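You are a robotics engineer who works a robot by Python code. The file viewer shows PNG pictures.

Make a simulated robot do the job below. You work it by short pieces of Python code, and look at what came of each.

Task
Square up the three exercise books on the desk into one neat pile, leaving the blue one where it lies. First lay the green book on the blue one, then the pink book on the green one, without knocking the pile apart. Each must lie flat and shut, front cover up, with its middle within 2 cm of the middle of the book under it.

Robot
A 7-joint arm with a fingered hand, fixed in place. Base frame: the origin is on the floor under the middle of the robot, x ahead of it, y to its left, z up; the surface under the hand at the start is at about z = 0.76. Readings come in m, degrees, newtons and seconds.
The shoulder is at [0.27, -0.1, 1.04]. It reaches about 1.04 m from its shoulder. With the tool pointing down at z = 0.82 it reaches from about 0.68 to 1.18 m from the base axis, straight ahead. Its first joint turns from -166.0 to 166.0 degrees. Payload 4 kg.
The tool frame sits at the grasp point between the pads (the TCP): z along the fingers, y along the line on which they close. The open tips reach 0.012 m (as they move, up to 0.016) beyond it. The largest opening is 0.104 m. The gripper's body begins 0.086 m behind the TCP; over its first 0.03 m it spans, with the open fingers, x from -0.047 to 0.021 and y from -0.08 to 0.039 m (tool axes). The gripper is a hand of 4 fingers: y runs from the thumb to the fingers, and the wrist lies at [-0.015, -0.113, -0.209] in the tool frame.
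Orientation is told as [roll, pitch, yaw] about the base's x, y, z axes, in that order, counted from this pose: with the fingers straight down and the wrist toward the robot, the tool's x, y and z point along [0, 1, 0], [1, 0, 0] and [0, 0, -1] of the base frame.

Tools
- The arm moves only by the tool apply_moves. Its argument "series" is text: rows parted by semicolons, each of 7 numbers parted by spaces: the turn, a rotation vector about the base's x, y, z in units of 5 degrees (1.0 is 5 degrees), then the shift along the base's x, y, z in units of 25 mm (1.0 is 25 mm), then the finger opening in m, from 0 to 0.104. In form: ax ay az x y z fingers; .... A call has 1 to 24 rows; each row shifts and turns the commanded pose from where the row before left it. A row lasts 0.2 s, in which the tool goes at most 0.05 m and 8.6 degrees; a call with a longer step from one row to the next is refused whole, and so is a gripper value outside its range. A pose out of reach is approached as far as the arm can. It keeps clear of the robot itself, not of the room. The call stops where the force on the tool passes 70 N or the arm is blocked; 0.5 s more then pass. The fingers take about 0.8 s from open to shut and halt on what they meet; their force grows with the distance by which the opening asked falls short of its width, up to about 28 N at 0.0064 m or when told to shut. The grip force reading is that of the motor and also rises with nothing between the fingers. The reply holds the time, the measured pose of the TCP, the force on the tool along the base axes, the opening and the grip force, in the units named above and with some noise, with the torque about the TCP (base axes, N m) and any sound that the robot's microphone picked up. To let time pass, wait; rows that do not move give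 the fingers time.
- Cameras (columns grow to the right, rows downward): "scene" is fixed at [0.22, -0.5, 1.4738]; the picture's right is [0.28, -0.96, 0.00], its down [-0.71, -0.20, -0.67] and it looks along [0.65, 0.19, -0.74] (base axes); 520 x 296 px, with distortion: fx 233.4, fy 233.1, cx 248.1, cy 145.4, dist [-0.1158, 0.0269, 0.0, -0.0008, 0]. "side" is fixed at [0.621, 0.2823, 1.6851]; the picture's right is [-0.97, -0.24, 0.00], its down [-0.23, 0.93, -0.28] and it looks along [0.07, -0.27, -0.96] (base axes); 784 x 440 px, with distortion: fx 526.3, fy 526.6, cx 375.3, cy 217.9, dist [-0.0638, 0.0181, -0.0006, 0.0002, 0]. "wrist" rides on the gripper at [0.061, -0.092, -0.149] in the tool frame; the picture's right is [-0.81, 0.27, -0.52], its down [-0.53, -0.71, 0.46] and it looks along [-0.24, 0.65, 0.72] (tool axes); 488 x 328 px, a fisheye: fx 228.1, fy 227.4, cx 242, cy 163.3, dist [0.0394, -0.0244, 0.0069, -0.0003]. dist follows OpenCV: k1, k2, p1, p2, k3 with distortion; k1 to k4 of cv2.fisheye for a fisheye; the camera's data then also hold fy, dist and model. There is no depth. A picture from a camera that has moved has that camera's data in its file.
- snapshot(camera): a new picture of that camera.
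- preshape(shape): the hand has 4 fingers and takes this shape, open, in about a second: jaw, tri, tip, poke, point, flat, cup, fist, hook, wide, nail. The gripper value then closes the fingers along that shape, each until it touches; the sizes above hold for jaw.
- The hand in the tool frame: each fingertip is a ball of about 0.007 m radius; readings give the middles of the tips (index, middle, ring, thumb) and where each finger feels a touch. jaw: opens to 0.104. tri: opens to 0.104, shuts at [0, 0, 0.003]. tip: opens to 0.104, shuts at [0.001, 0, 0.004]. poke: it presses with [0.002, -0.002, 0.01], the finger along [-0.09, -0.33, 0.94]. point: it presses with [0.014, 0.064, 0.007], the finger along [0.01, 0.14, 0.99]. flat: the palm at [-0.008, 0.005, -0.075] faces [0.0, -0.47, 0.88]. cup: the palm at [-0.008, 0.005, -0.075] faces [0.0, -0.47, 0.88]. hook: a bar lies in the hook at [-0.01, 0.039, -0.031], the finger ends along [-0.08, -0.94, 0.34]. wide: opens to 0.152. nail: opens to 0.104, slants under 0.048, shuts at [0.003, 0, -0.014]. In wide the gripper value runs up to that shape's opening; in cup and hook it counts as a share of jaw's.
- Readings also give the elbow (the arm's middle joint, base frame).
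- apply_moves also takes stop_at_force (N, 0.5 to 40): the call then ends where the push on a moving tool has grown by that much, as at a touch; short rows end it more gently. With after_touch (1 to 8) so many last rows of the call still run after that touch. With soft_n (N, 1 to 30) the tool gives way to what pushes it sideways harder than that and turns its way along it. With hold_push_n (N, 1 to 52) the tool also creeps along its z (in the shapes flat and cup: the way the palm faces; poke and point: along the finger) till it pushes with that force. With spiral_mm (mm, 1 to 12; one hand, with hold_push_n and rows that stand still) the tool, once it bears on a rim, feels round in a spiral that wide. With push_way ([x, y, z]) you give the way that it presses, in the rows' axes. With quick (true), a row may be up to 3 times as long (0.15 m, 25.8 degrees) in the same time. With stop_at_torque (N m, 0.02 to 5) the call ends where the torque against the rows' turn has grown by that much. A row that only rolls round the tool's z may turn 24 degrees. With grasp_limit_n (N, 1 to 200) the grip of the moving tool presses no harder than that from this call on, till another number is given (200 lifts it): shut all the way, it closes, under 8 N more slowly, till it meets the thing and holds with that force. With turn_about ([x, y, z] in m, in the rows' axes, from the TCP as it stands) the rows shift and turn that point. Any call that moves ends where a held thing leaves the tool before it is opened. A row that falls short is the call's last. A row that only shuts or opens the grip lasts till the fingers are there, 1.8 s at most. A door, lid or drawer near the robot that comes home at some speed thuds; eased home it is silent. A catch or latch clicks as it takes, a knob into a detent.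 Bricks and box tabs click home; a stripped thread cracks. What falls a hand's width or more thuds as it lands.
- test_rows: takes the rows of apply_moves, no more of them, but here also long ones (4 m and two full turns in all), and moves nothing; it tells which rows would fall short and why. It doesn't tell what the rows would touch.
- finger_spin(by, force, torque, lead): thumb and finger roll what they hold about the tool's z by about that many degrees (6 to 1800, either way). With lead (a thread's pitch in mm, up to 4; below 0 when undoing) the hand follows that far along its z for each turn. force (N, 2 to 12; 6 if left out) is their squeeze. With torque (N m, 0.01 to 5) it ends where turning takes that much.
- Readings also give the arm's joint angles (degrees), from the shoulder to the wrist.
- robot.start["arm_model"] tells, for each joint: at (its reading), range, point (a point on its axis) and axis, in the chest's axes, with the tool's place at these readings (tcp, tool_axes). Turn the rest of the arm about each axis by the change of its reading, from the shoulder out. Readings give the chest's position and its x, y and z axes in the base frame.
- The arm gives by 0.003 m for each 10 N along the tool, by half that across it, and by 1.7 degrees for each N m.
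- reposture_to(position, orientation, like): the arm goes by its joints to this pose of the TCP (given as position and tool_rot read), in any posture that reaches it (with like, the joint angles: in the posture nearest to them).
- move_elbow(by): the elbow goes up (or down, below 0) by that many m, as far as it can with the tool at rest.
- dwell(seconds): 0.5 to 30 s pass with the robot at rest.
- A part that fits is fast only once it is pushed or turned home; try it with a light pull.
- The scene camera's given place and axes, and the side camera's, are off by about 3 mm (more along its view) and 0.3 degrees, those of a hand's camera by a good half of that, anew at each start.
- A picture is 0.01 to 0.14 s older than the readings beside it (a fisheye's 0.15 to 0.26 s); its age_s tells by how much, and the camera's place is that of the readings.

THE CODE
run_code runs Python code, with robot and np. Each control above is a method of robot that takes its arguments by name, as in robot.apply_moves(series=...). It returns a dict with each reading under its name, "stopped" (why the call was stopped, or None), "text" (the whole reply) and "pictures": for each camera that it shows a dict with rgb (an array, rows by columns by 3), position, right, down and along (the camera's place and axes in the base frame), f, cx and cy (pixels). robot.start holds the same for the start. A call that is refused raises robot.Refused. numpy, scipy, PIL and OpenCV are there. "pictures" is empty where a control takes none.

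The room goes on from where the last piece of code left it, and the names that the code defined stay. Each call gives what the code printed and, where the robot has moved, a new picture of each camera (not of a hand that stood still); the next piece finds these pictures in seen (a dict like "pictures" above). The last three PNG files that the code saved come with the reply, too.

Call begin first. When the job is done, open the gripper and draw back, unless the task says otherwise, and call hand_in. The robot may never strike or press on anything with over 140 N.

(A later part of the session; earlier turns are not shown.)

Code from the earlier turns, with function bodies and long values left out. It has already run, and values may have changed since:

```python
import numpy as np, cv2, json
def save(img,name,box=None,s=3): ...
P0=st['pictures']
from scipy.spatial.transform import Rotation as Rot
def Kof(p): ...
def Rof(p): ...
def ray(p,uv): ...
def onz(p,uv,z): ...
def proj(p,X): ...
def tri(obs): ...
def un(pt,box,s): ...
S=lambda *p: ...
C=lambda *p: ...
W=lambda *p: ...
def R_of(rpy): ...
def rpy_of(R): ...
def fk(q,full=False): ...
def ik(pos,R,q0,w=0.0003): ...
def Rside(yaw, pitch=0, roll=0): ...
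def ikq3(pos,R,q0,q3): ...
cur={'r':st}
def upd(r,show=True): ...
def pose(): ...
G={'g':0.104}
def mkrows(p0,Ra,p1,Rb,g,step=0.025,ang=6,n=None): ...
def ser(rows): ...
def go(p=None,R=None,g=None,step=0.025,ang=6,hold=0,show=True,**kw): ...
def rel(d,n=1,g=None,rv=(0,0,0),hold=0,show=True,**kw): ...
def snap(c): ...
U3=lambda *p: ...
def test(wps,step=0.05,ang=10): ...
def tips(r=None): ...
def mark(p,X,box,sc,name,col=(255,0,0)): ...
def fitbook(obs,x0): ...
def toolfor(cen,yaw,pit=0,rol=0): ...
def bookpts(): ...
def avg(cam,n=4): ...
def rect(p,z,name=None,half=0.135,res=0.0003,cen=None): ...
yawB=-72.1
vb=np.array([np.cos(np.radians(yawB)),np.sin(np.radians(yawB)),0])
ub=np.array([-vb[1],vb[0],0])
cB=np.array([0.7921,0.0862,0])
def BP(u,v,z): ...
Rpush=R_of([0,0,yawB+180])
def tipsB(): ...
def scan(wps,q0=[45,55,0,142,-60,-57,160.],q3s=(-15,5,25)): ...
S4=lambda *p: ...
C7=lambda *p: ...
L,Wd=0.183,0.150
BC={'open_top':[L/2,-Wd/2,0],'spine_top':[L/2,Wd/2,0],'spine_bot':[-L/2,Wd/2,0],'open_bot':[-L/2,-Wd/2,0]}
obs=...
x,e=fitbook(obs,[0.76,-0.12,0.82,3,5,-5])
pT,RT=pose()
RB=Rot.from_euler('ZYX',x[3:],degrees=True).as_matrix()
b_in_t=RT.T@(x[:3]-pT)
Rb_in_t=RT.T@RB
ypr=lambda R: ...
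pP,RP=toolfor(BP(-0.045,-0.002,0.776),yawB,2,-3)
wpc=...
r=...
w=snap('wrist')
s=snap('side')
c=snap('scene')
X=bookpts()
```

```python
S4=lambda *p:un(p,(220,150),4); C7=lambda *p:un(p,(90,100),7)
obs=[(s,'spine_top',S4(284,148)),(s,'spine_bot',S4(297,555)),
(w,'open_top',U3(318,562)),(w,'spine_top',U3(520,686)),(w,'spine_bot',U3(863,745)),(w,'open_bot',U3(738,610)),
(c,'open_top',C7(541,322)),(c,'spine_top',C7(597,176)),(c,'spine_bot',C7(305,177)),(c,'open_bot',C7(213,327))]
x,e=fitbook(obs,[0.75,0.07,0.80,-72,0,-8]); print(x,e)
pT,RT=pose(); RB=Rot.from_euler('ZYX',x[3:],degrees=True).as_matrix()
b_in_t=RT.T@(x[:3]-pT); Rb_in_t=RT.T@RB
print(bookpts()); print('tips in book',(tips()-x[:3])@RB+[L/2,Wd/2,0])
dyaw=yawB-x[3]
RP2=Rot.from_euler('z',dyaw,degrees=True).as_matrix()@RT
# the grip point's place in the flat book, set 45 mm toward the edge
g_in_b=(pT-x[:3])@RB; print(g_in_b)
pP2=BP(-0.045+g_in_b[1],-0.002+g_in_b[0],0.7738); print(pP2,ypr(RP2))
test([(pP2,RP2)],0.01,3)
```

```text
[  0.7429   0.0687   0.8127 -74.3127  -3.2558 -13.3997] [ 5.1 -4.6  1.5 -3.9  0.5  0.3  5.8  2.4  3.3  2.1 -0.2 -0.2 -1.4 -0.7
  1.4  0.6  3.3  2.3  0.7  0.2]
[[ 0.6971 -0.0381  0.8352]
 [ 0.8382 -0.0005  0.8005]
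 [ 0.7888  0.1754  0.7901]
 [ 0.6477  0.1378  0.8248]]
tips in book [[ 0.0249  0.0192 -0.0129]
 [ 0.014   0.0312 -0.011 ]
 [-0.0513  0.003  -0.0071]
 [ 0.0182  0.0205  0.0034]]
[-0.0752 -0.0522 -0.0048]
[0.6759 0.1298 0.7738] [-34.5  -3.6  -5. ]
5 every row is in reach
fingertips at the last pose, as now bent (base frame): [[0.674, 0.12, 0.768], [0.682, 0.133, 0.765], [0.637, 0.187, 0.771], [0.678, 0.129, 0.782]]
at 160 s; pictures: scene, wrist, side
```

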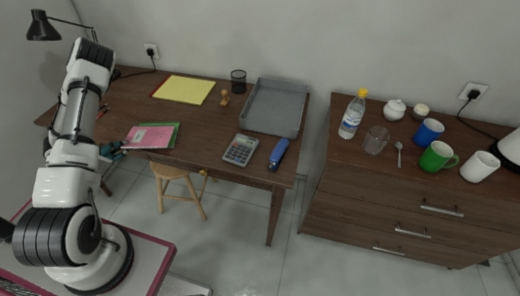

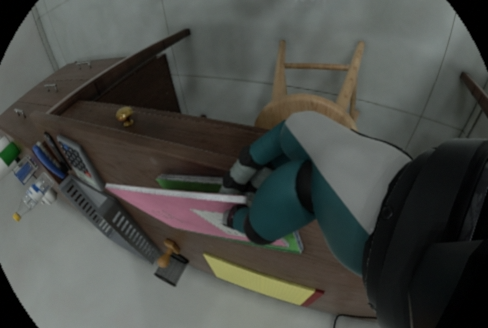

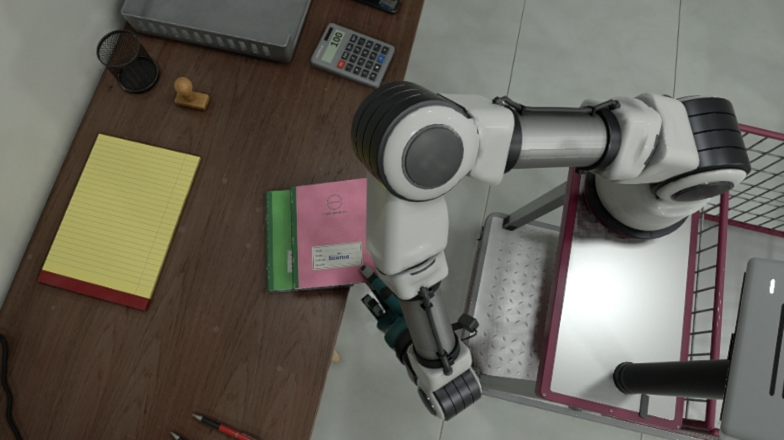

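```python
r=go([0.6745,0.1285,0.783],RP,step=0.002,stop_at_force=4); print(r['fingertips'],r.get('touch'))
w=snap('wrist'); s=avg('side',2); c=snap('scene')
rect(s,0.7755,'b.png',half=0.16,res=0.0004); mark(w,tips(),None,3,'a.png'); mark(c,tips(),(90,100,230,190),7,'c.png')
```

```text
t 164.2 pos [0.6744, 0.1292, 0.7832] rot [126.6, 83.8, -90.3] F [-0.4, 0.1, -0.4] T [0.04, 0.02, 0.02] w 0.0055 gf 28.0 q [-20.0, 68.6, 44.4, 119.0, 81.5, -97.2, 167.7] stopped None
[[0.0073, 0.0075, 0.0032], [-0.0109, 0.0057, 0.0021], [-0.0252, -0.0049, -0.0656], [-0.0002, -0.0072, 0.0019]] [[0.0073, 0.0043, 0.0038], [-0.0111, 0.0015, 0.0032], None, [-0.0002, -0.0031, 0.0011]]
at 164 s; pictures: scene, wrist, side, b.png, a.png, c.png
```

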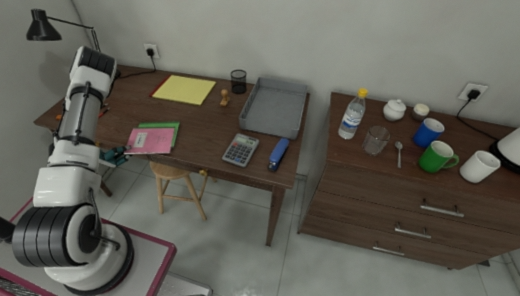

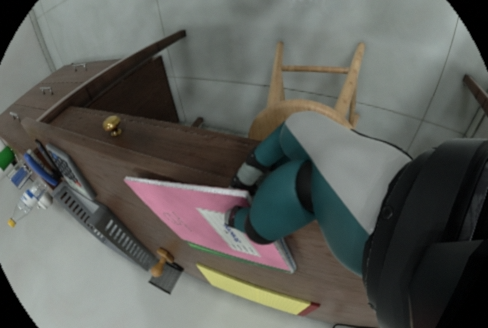

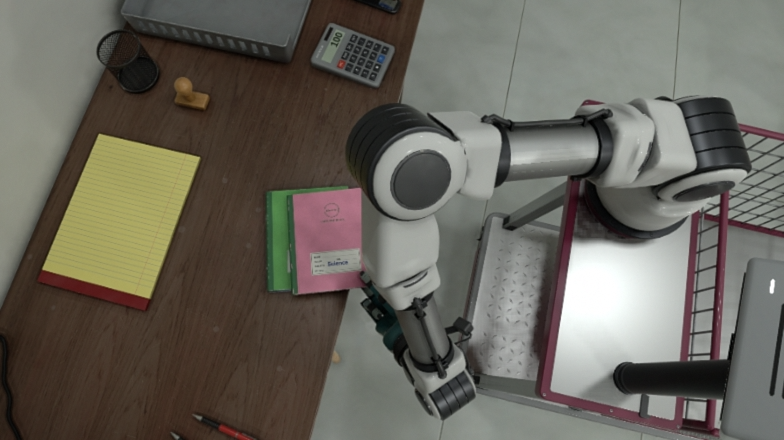

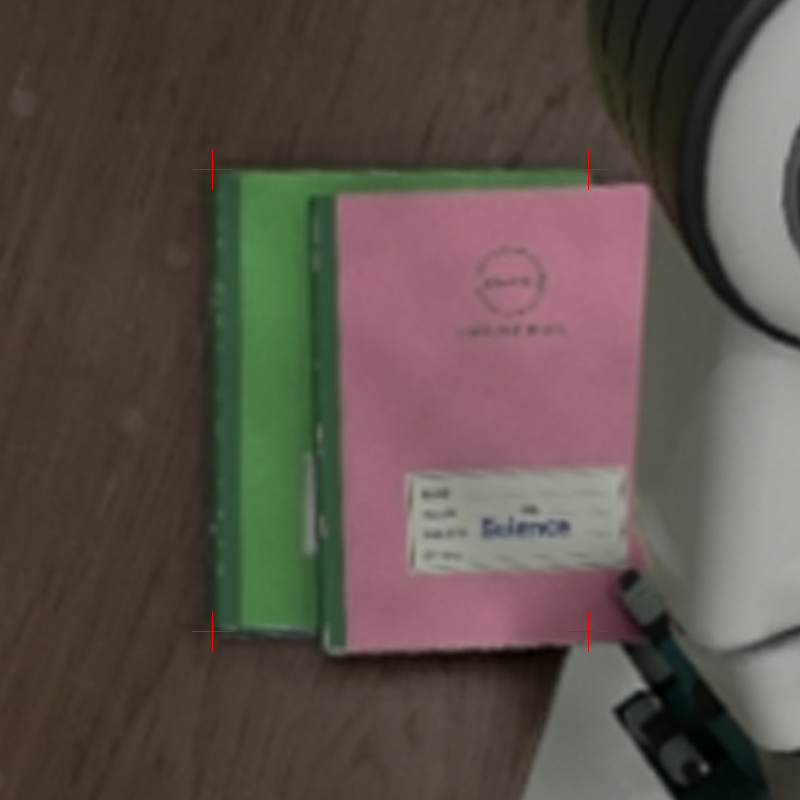

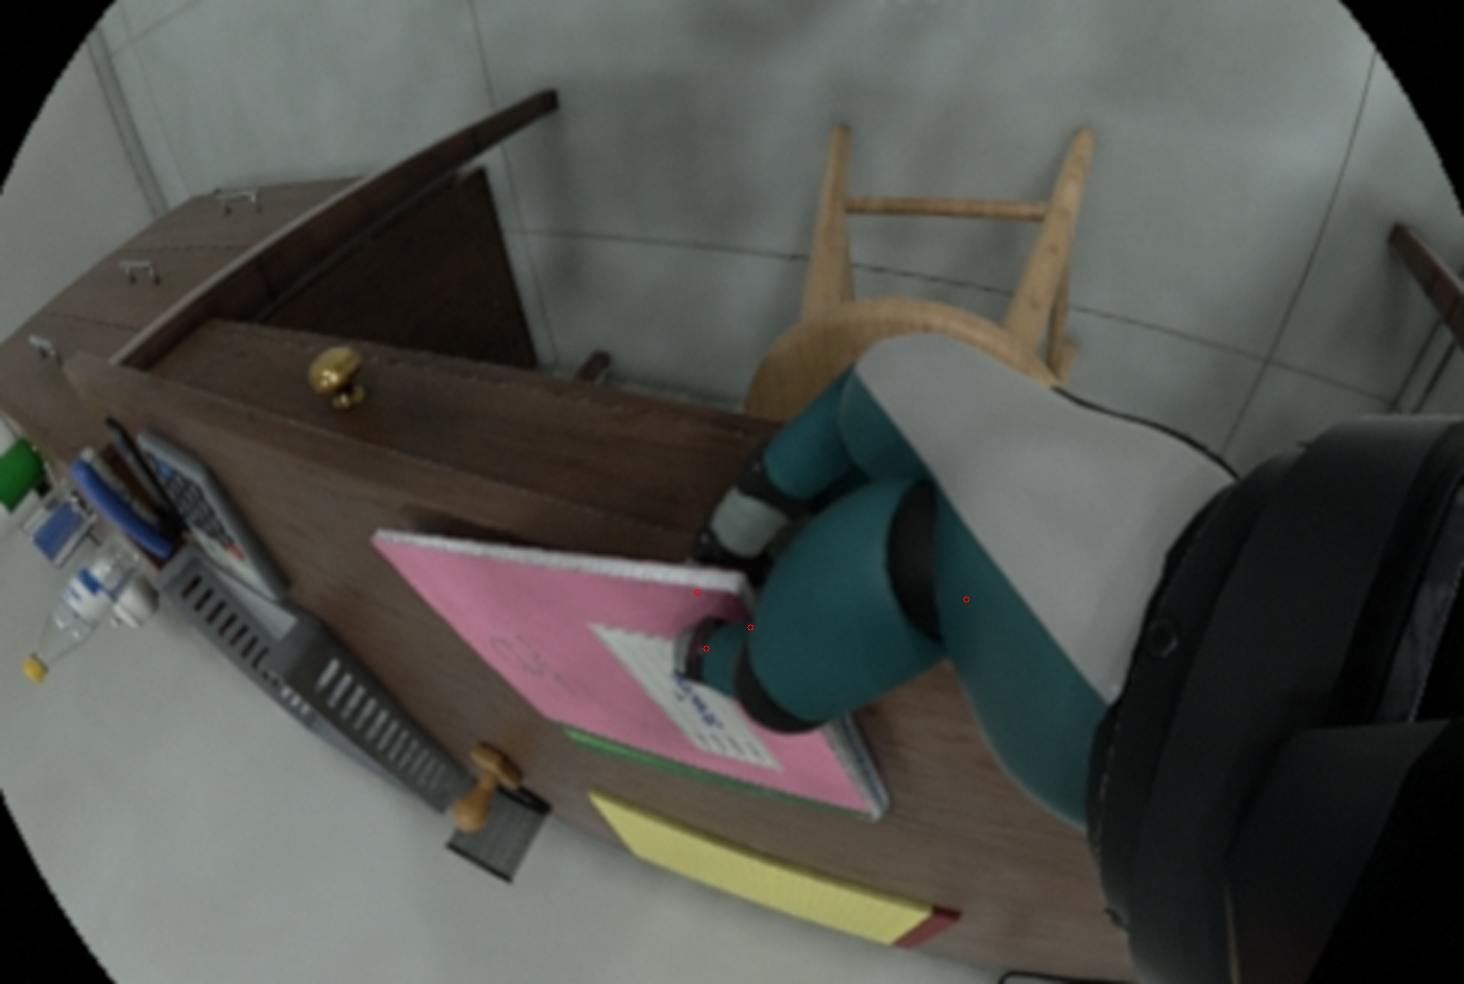

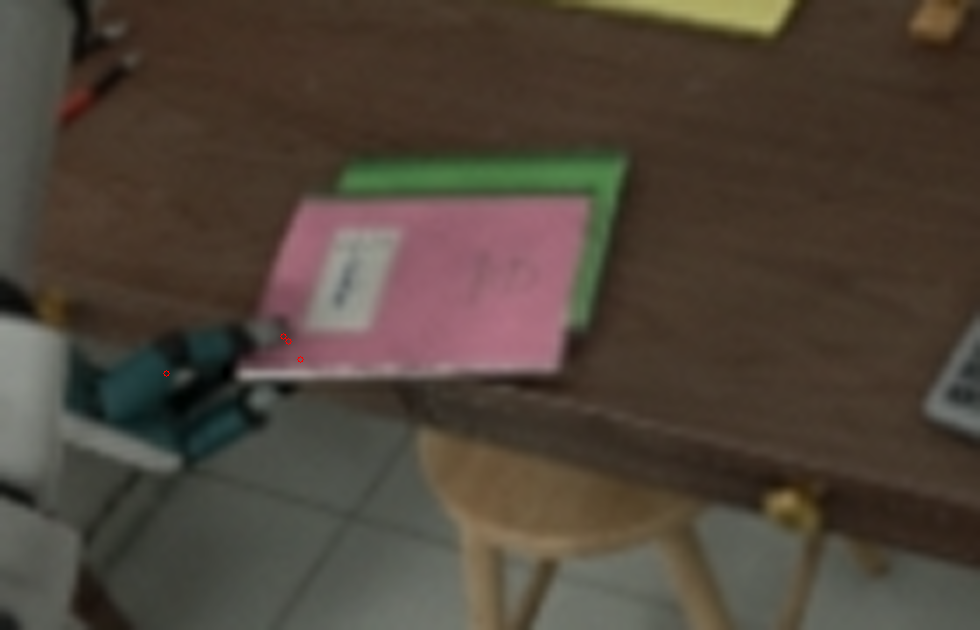

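```python
r=rel(0.006*vb+[0,0,-0.002],4,rv=(0,0,-1.3))
p,R=pose()
r=go([p[0],p[1],0.7748],R,step=0.0015,stop_at_force=4); print(r['fingertips'],r.get('touch'))
w=snap('wrist'); s=avg('side',2); c=snap('scene')
rect(s,0.7755,'b.png',half=0.16,res=0.0004); mark(w,tips(),None,3,'a.png')
```

```text
t 165.2 pos [0.6759, 0.1241, 0.7811] rot [123.6, 83.8, -94.2] F [-0.4, 0.5, -0.8] T [0.03, 0.06, 0.04] w 0.0053 gf 28.5 q [-19.3, 68.6, 44.3, 118.9, 81.8, -96.7, 167.8] stopped None
t 166.6 pos [0.6771, 0.124, 0.7756] rot [124.6, 84.1, -93.2] F [-0.4, 0.3, -0.6] T [0.06, -0.02, 0.03] w 0.0052 gf 28.0 q [-19.6, 69.3, 43.8, 118.6, 81.3, -96.6, 168.2] stopped None
[[0.0073, 0.0075, 0.0032], [-0.0104, 0.007, 0.002], [-0.0252, -0.0049, -0.0656], [-0.0007, -0.007, 0.0004]] [[0.0069, 0.0034, 0.0032], [-0.0092, 0.0016, 0.0034], None, [-0.0013, -0.0028, 0.0014]]
at 167 s; pictures: scene, wrist, side, b.png, a.png
```

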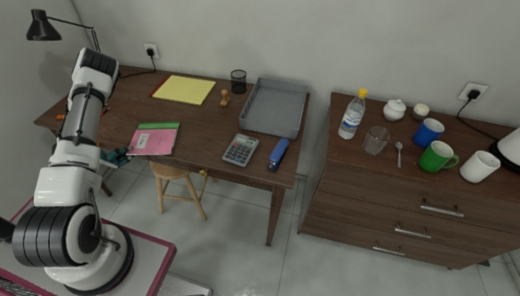

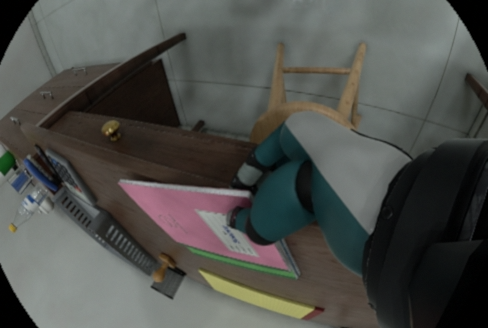

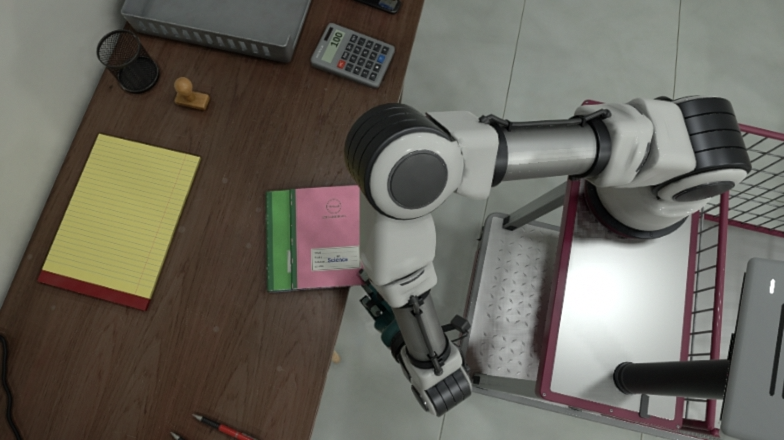

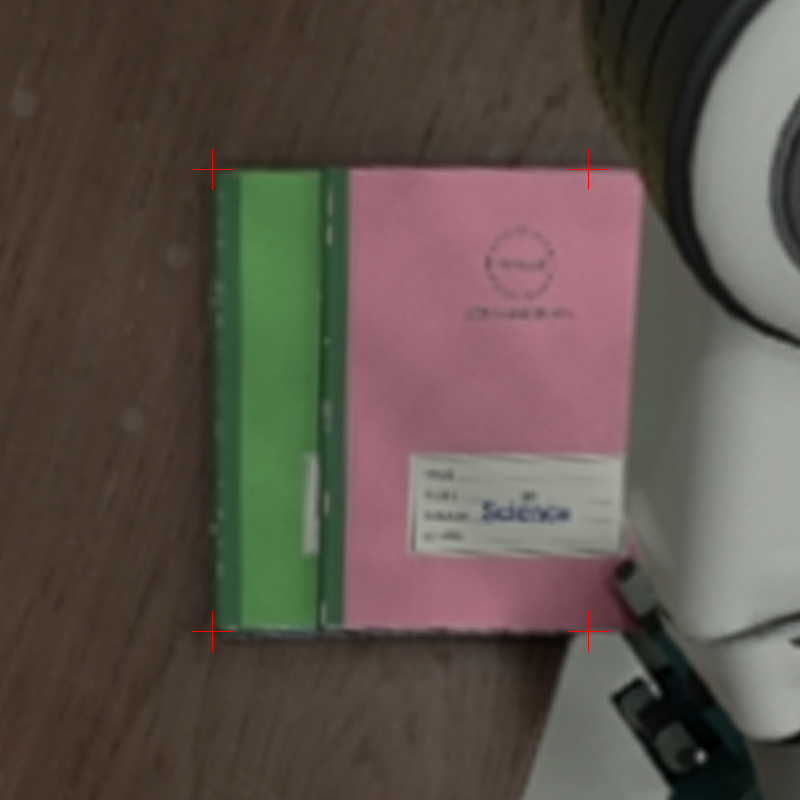

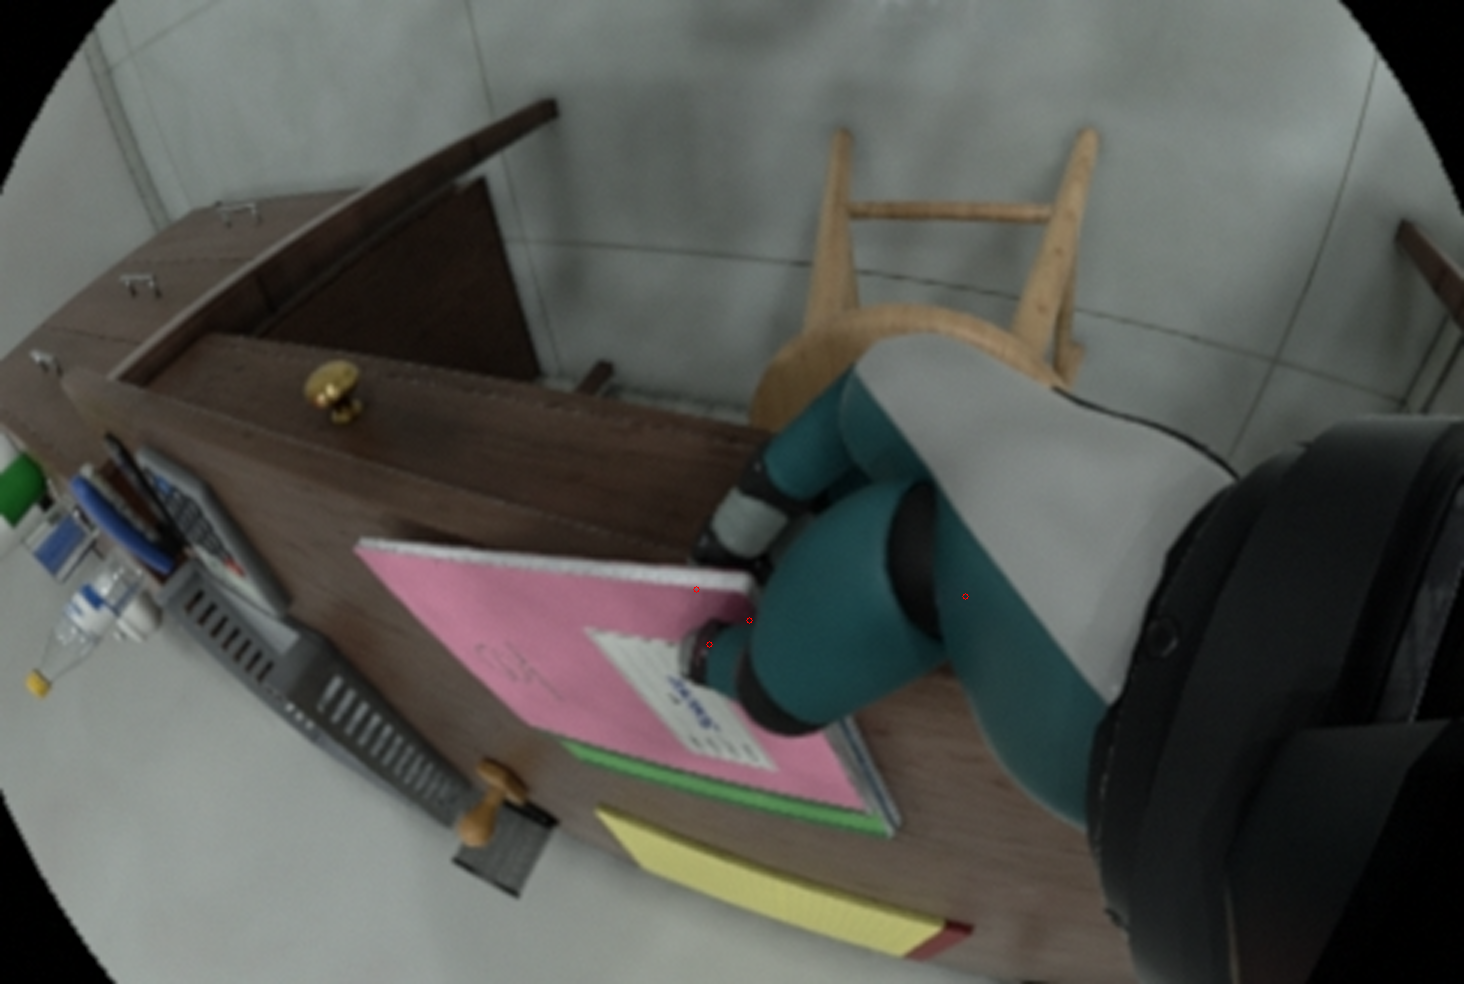

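```python
r=rel([0,0,-0.001],1)
r=rel([0,0,0],1,g=0.010,hold=3); print(r['fingertips'],r.get('touch'))
r=rel([0,0,0],1,g=0.03,hold=3); print(r['fingertips'],r.get('touch'))
if not r.get('touch'):
    rel([-0.045,0.035,0],7,hold=1)
    print(tipsB())
w=snap('wrist'); s=avg('side',2)
rect(s,0.7755,'b.png',half=0.16,res=0.0004); mark(w,tips(),None,3,'a.png')
```

```text
t 167.2 pos [0.6767, 0.1234, 0.7749] rot [124.7, 84.0, -93.1] F [0.7, -0.2, 0.0] T [0.08, 0.0, 0.04] w 0.0052 gf 28.2 q [-19.2, 69.8, 44.3, 118.6, 80.9, -97.2, 168.2] stopped None
t 168.7 pos [0.6767, 0.1232, 0.7747] rot [124.4, 83.9, -93.5] F [0.4, -0.1, 0.2] T [-0.03, -0.03, 0.0] w 0.0126 gf 2.8 q [-19.2, 69.8, 44.3, 118.5, 81.0, -97.3, 168.1] stopped None
[[0.0074, 0.011, 0.0029], [-0.011, 0.0086, 0.0027], [-0.0252, -0.0049, -0.0656], [-0.0008, -0.0102, 0.0005]] [[0.0067, 0.0045, 0.0025], [-0.0099, 0.0023, 0.0028], None, [-0.0015, -0.0029, 0.0012]]
t 170.5 pos [0.6766, 0.1232, 0.7748] rot [124.4, 84.0, -93.5] F [0.9, -0.1, -0.4] T [0.01, -0.02, -0.02] w 0.0284 gf 0.0 q [-19.2, 69.8, 44.3, 118.5, 81.0, -97.3, 168.1] stopped None
[[0.0097, 0.0218, 0.004], [-0.0086, 0.022, 0.0034], [-0.0243, -0.0073, -0.0543], [-0.0012, -0.0227, 0.0022]] None
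t 172.2 pos [0.6316, 0.1587, 0.7733] rot [124.8, 83.8, -93.0] F [1.2, 0.0, 0.4] T [0.02, 0.02, 0.0] w 0.0284 gf 0.1 q [-26.9, 69.8, 43.9, 117.1, 87.1, -97.3, 171.8] stopped None
[[-0.137  -0.1074  0.7527]
 [-0.1223 -0.1181  0.7509]
 [-0.1408 -0.1773  0.7751]
 [-0.1273 -0.1195  0.7959]]
at 172 s; pictures: scene, wrist, side, b.png, a.png
```

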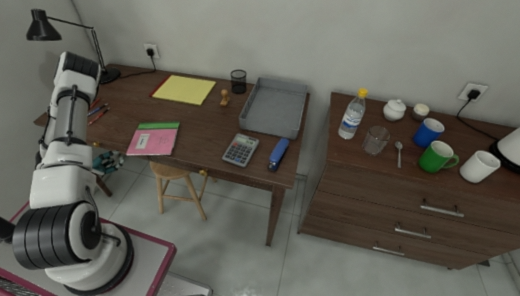

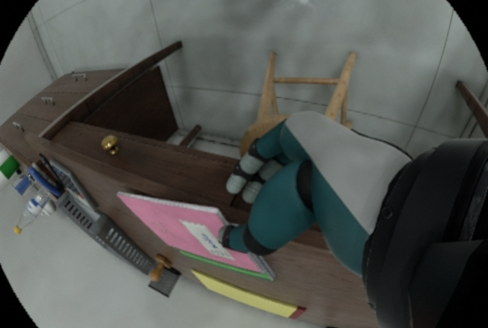

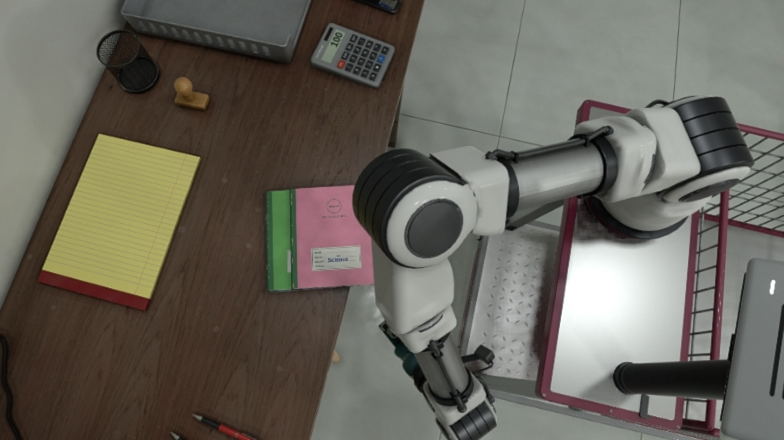

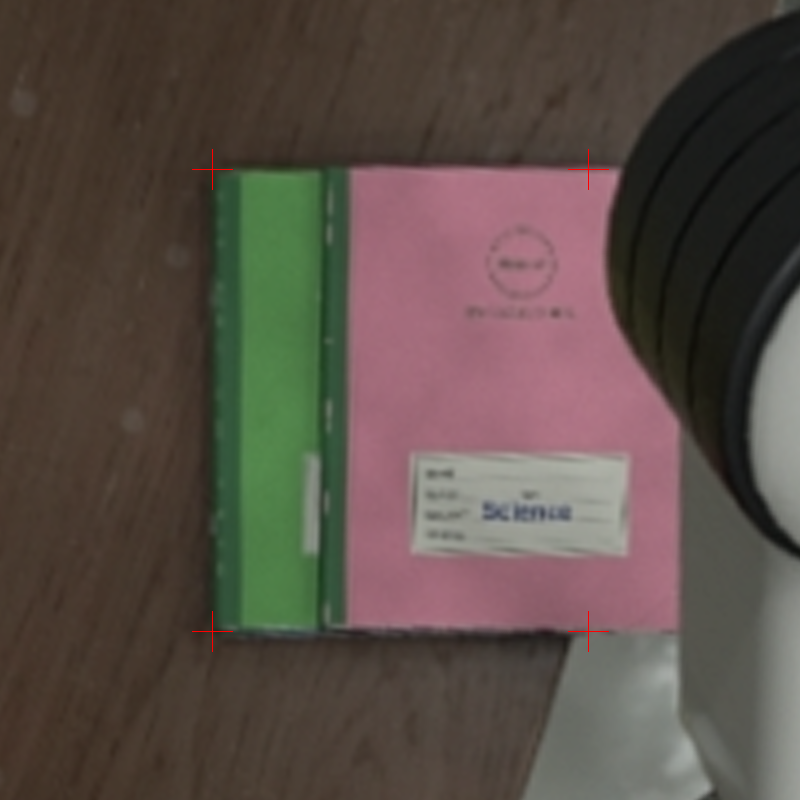

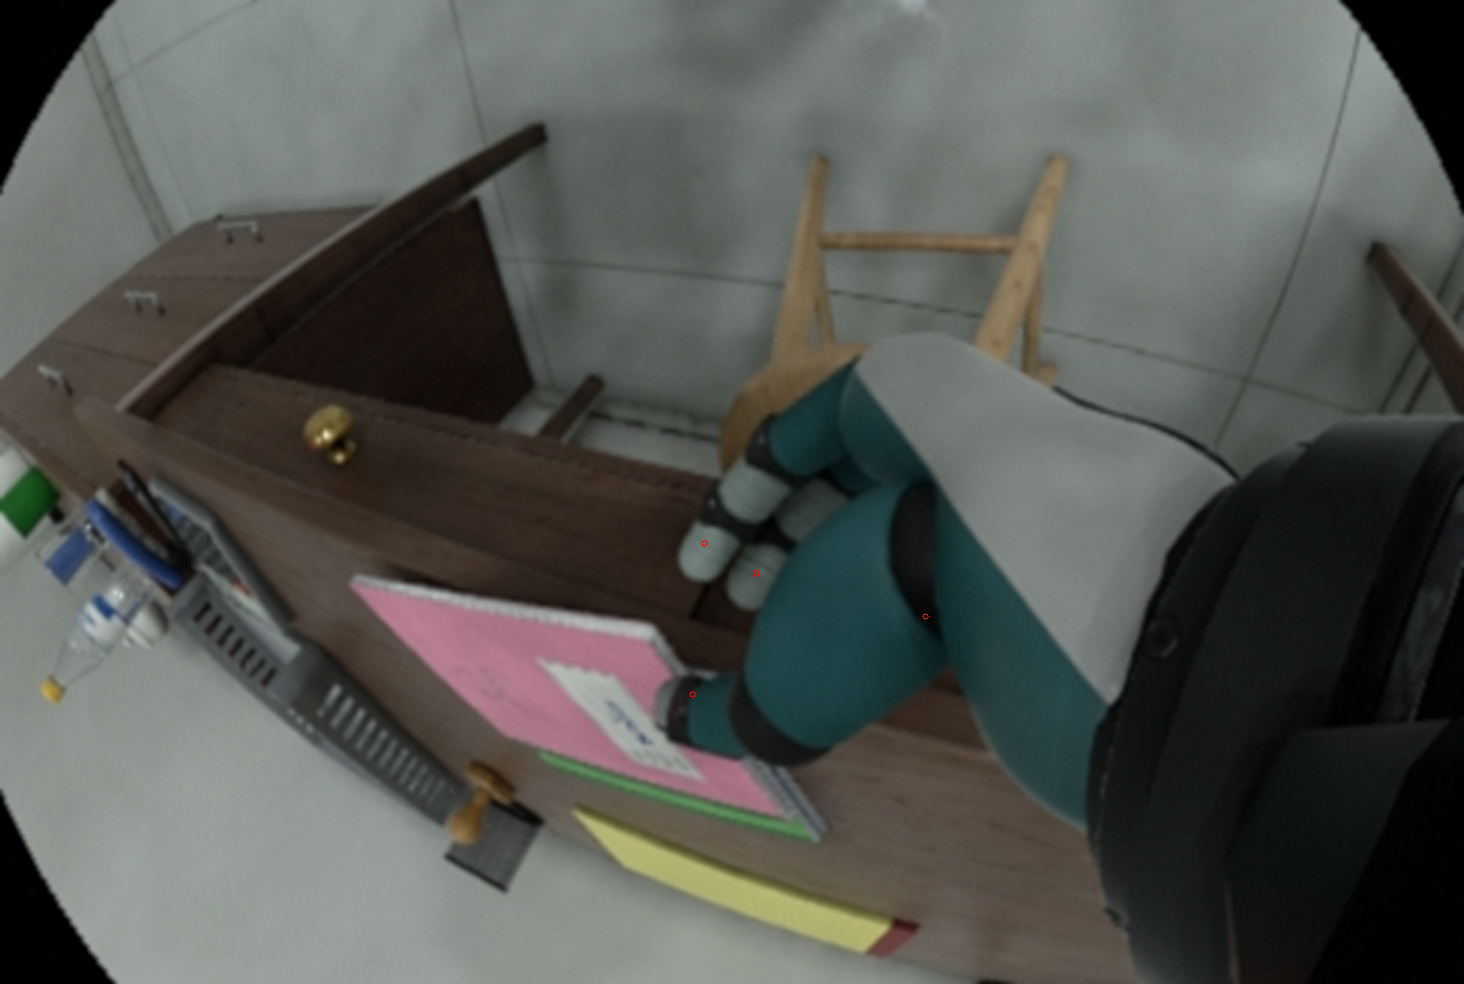

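```python
go([0.62,0.175,0.785],Rside(-40,0,-12),step=0.008,ang=3)
go([0.62,0.175,0.86],Rside(-40,5,-15),step=0.02)
go([0.66,0.17,0.98],Rside(-40,15,-15),step=0.02)
r=upd(robot.preshape(shape='tip')); G['g']=0.104
qn=np.array(cur['r']['joint angles'])
for q0 in ([-15,23,-10,116,-133,-61,47],[10,24,20,116,36,54,-124],[-10,24,0,116,55,58,-135]):
    q,e=ik(np.array([0.70,0.06,0.98]),Rpush,np.array(q0,float))
    P=[fk(qn+(q-qn)*t,True) for t in np.linspace(0,1,21)]
    print(np.round(q),'min tcp z',min(x[0][2] for x in P),'max x',max(x[0][0] for x in P),'min x',min(x[0][0] for x in P))
```

```text
t 173.3 pos [0.6196, 0.176, 0.7852] rot [90.9, 78.1, -129.1] F [0.2, 0.4, -0.1] T [0.02, -0.01, 0.02] w 0.0284 gf 0.0 q [-28.0, 68.4, 45.6, 113.3, 95.5, -96.2, 164.0] stopped None
t 174.5 pos [0.6194, 0.1728, 0.86] rot [71.2, 73.9, -148.3] F [-0.1, -0.3, -0.1] T [0.0, -0.01, 0.0] w 0.0284 gf 0.0 q [-22.6, 59.3, 53.0, 116.1, 103.1, -95.7, 154.8] stopped None
t 176.4 pos [0.6597, 0.1717, 0.9796] rot [44.1, 68.9, -174.0] F [0.0, 0.4, -0.4] T [0.01, -0.01, 0.0] w 0.0284 gf 0.0 q [-9.0, 46.9, 65.9, 112.3, 111.7, -94.4, 135.5] stopped None
t 177.3 pos [0.6596, 0.1717, 0.9795] rot [44.4, 68.9, -173.8] F [0.0, 0.7, 0.1] T [0.04, 0.01, -0.01] w 0.099 gf 0.1 q [-9.1, 46.9, 65.8, 112.3, 111.7, -94.5, 135.6] stopped None
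[ -15.   21.  -10.  114. -135.  -64.   50.] min tcp z 0.9799999904841543 max x 0.8680164807235022 min x 0.6595695442726481
[  10.   21.   20.  114.   36.   57. -121.] min tcp z 0.9547309473398191 max x 0.8207045034925069 min x 0.6595695442726481
[ -10.   20.   -4.  114.   43.   63. -128.] min tcp z 0.9320665201504499 max x 0.8123750375951909 min x 0.6595695442726481
at 177 s; pictures: scene, wrist, side
```

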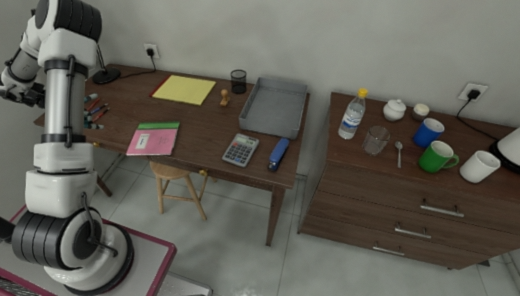

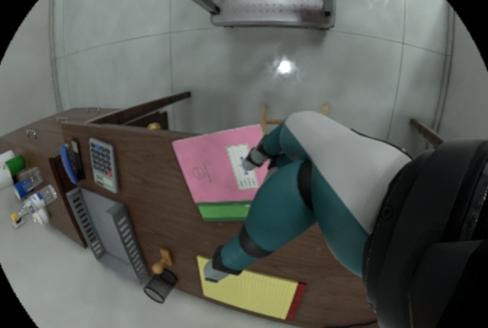

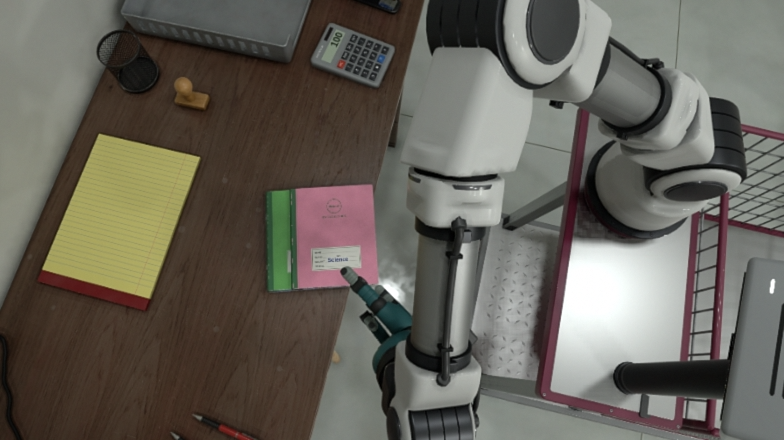

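```python
r=upd(robot.reposture_to(position=[0.70,0.06,0.98],orientation=[0,0,yawB+180],like=[-15,21,-10,114,-135,-64,50]))
Rp2=R_of([0,0,yawB+180-0.7])
go(BP(-0.142,0,0.83),Rp2,g=0.104)
r=go(BP(-0.142,0,0.7775),Rp2,step=0.005,stop_at_force=3); print(tipsB())
if not r['stopped']:
    p,R=pose(); tb=tipsB(); v0=(p-cB)@vb
    r=go(BP(-0.094,v0-0.002,0.7775),Rp2,step=0.0025,stop_at_force=4); print(tipsB(),r.get('touch'))
s=avg('side',3); rect(s,0.7755,'b.png')
```

```text
t 183.1 pos [0.6998, 0.06, 0.9804] rot [0.0, -0.3, 107.7] F [-0.7, -0.1, -0.6] T [0.04, -0.01, 0.01] w 0.0991 gf 0.0 q [-13.8, 20.3, -8.6, 114.1, -135.1, -63.7, 50.5] stopped None
t 185.1 pos [0.6572, 0.0412, 0.828] rot [0.1, 0.0, 107.2] F [0.1, -0.5, 0.2] T [0.01, 0.0, -0.01] w 0.0991 gf 0.0 q [-10.6, 32.7, -6.5, 126.2, -121.8, -48.3, 27.2] stopped None
t 187.7 pos [0.6573, 0.0436, 0.7784] rot [0.2, 0.0, 107.2] F [-0.2, -0.6, 0.4] T [0.05, -0.03, 0.0] w 0.0991 gf 0.0 q [-9.1, 39.4, -4.5, 125.6, -117.0, -44.7, 20.5] stopped None
[[-0.1409 -0.0595  0.7765]
 [-0.1323  0.003   0.8253]
 [-0.117   0.0067  0.8326]
 [-0.1426  0.0576  0.7766]]
t 191.9 pos [0.7019, 0.0604, 0.7783] rot [-0.3, 0.4, 107.3] F [-1.0, 0.1, 0.5] T [0.03, 0.04, -0.03] w 0.0991 gf 0.1 q [-11.3, 41.8, -5.4, 118.1, -119.3, -46.7, 26.4] stopped None
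[[-0.0933 -0.0618  0.776 ]
 [-0.085   0.0004  0.8253]
 [-0.0698  0.004   0.8328]
 [-0.0946  0.0548  0.7769]] None
at 192 s; pictures: scene, wrist, side, b.png
```

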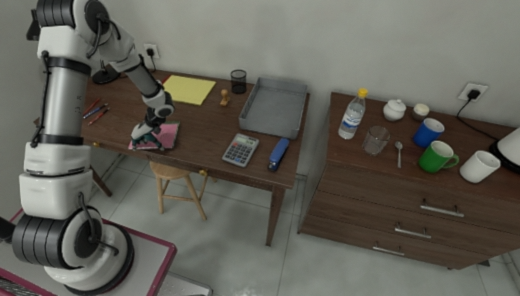

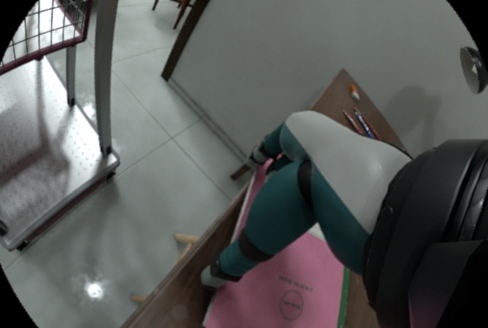

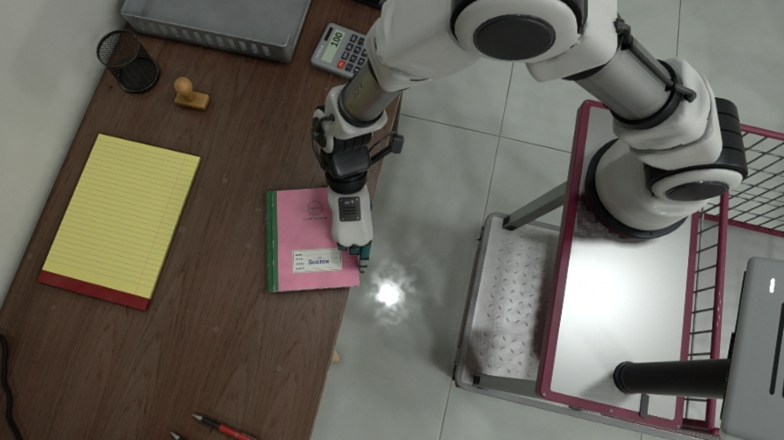

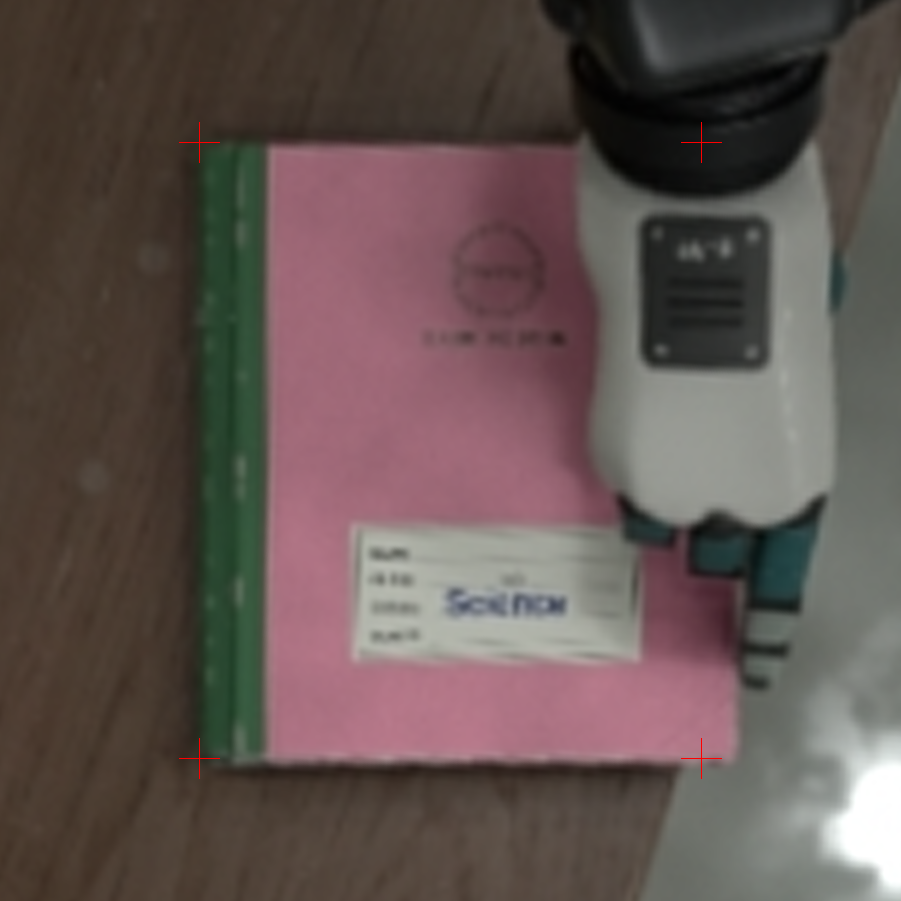

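```python
rel(0.0098*ub+0.001*vb,7,stop_at_force=4); print(tipsB())
rel(-0.015*ub+[0,0,0.002],3)
rel(-0.03*ub+[0,0,0.06],4)
go([0.66,-0.06,0.93],Rp2)
s=avg('side',4); rect(s,0.7755,'b.png'); w=snap('wrist'); mark(w,tips(),None,3,'a.png')
c=avg('scene',4); save(c['rgb'],'c.png',(30,50,320,230),4)
```

```text
t 193.7 pos [0.7129, 0.0612, 0.7791] rot [-0.3, 0.4, 107.3] F [-0.3, -0.6, -0.3] T [0.01, 0.03, 0.0] w 0.0991 gf 0.1 q [-11.6, 42.4, -5.7, 116.3, -120.0, -47.4, 27.7] stopped None
[[-0.0821 -0.0604  0.776 ]
 [-0.0743  0.003   0.8261]
 [-0.0591  0.0066  0.8336]
 [-0.0832  0.0588  0.7772]]
t 194.7 pos [0.6967, 0.0584, 0.7805] rot [-0.3, 0.5, 107.2] F [-0.6, 0.0, -0.5] T [-0.01, 0.0, -0.02] w 0.0991 gf 0.0 q [-11.2, 41.2, -5.4, 119.1, -119.1, -46.5, 25.9] stopped None
t 195.8 pos [0.6675, 0.0494, 0.8419] rot [-0.4, 0.5, 107.2] F [-0.8, 0.3, 0.3] T [-0.02, 0.0, 0.0] w 0.0991 gf 0.1 q [-12.3, 31.6, -7.4, 124.7, -122.8, -49.2, 29.9] stopped None
t 198.2 pos [0.6613, -0.0597, 0.9275] rot [0.1, -0.1, 107.2] F [-1.1, -0.1, 0.3] T [0.0, 0.01, -0.01] w 0.0991 gf 0.1 q [-5.1, 21.8, -15.7, 123.1, -136.7, -63.7, 32.8] stopped None
at 198 s; pictures: scene, wrist, side, b.png, a.png, c.png
```

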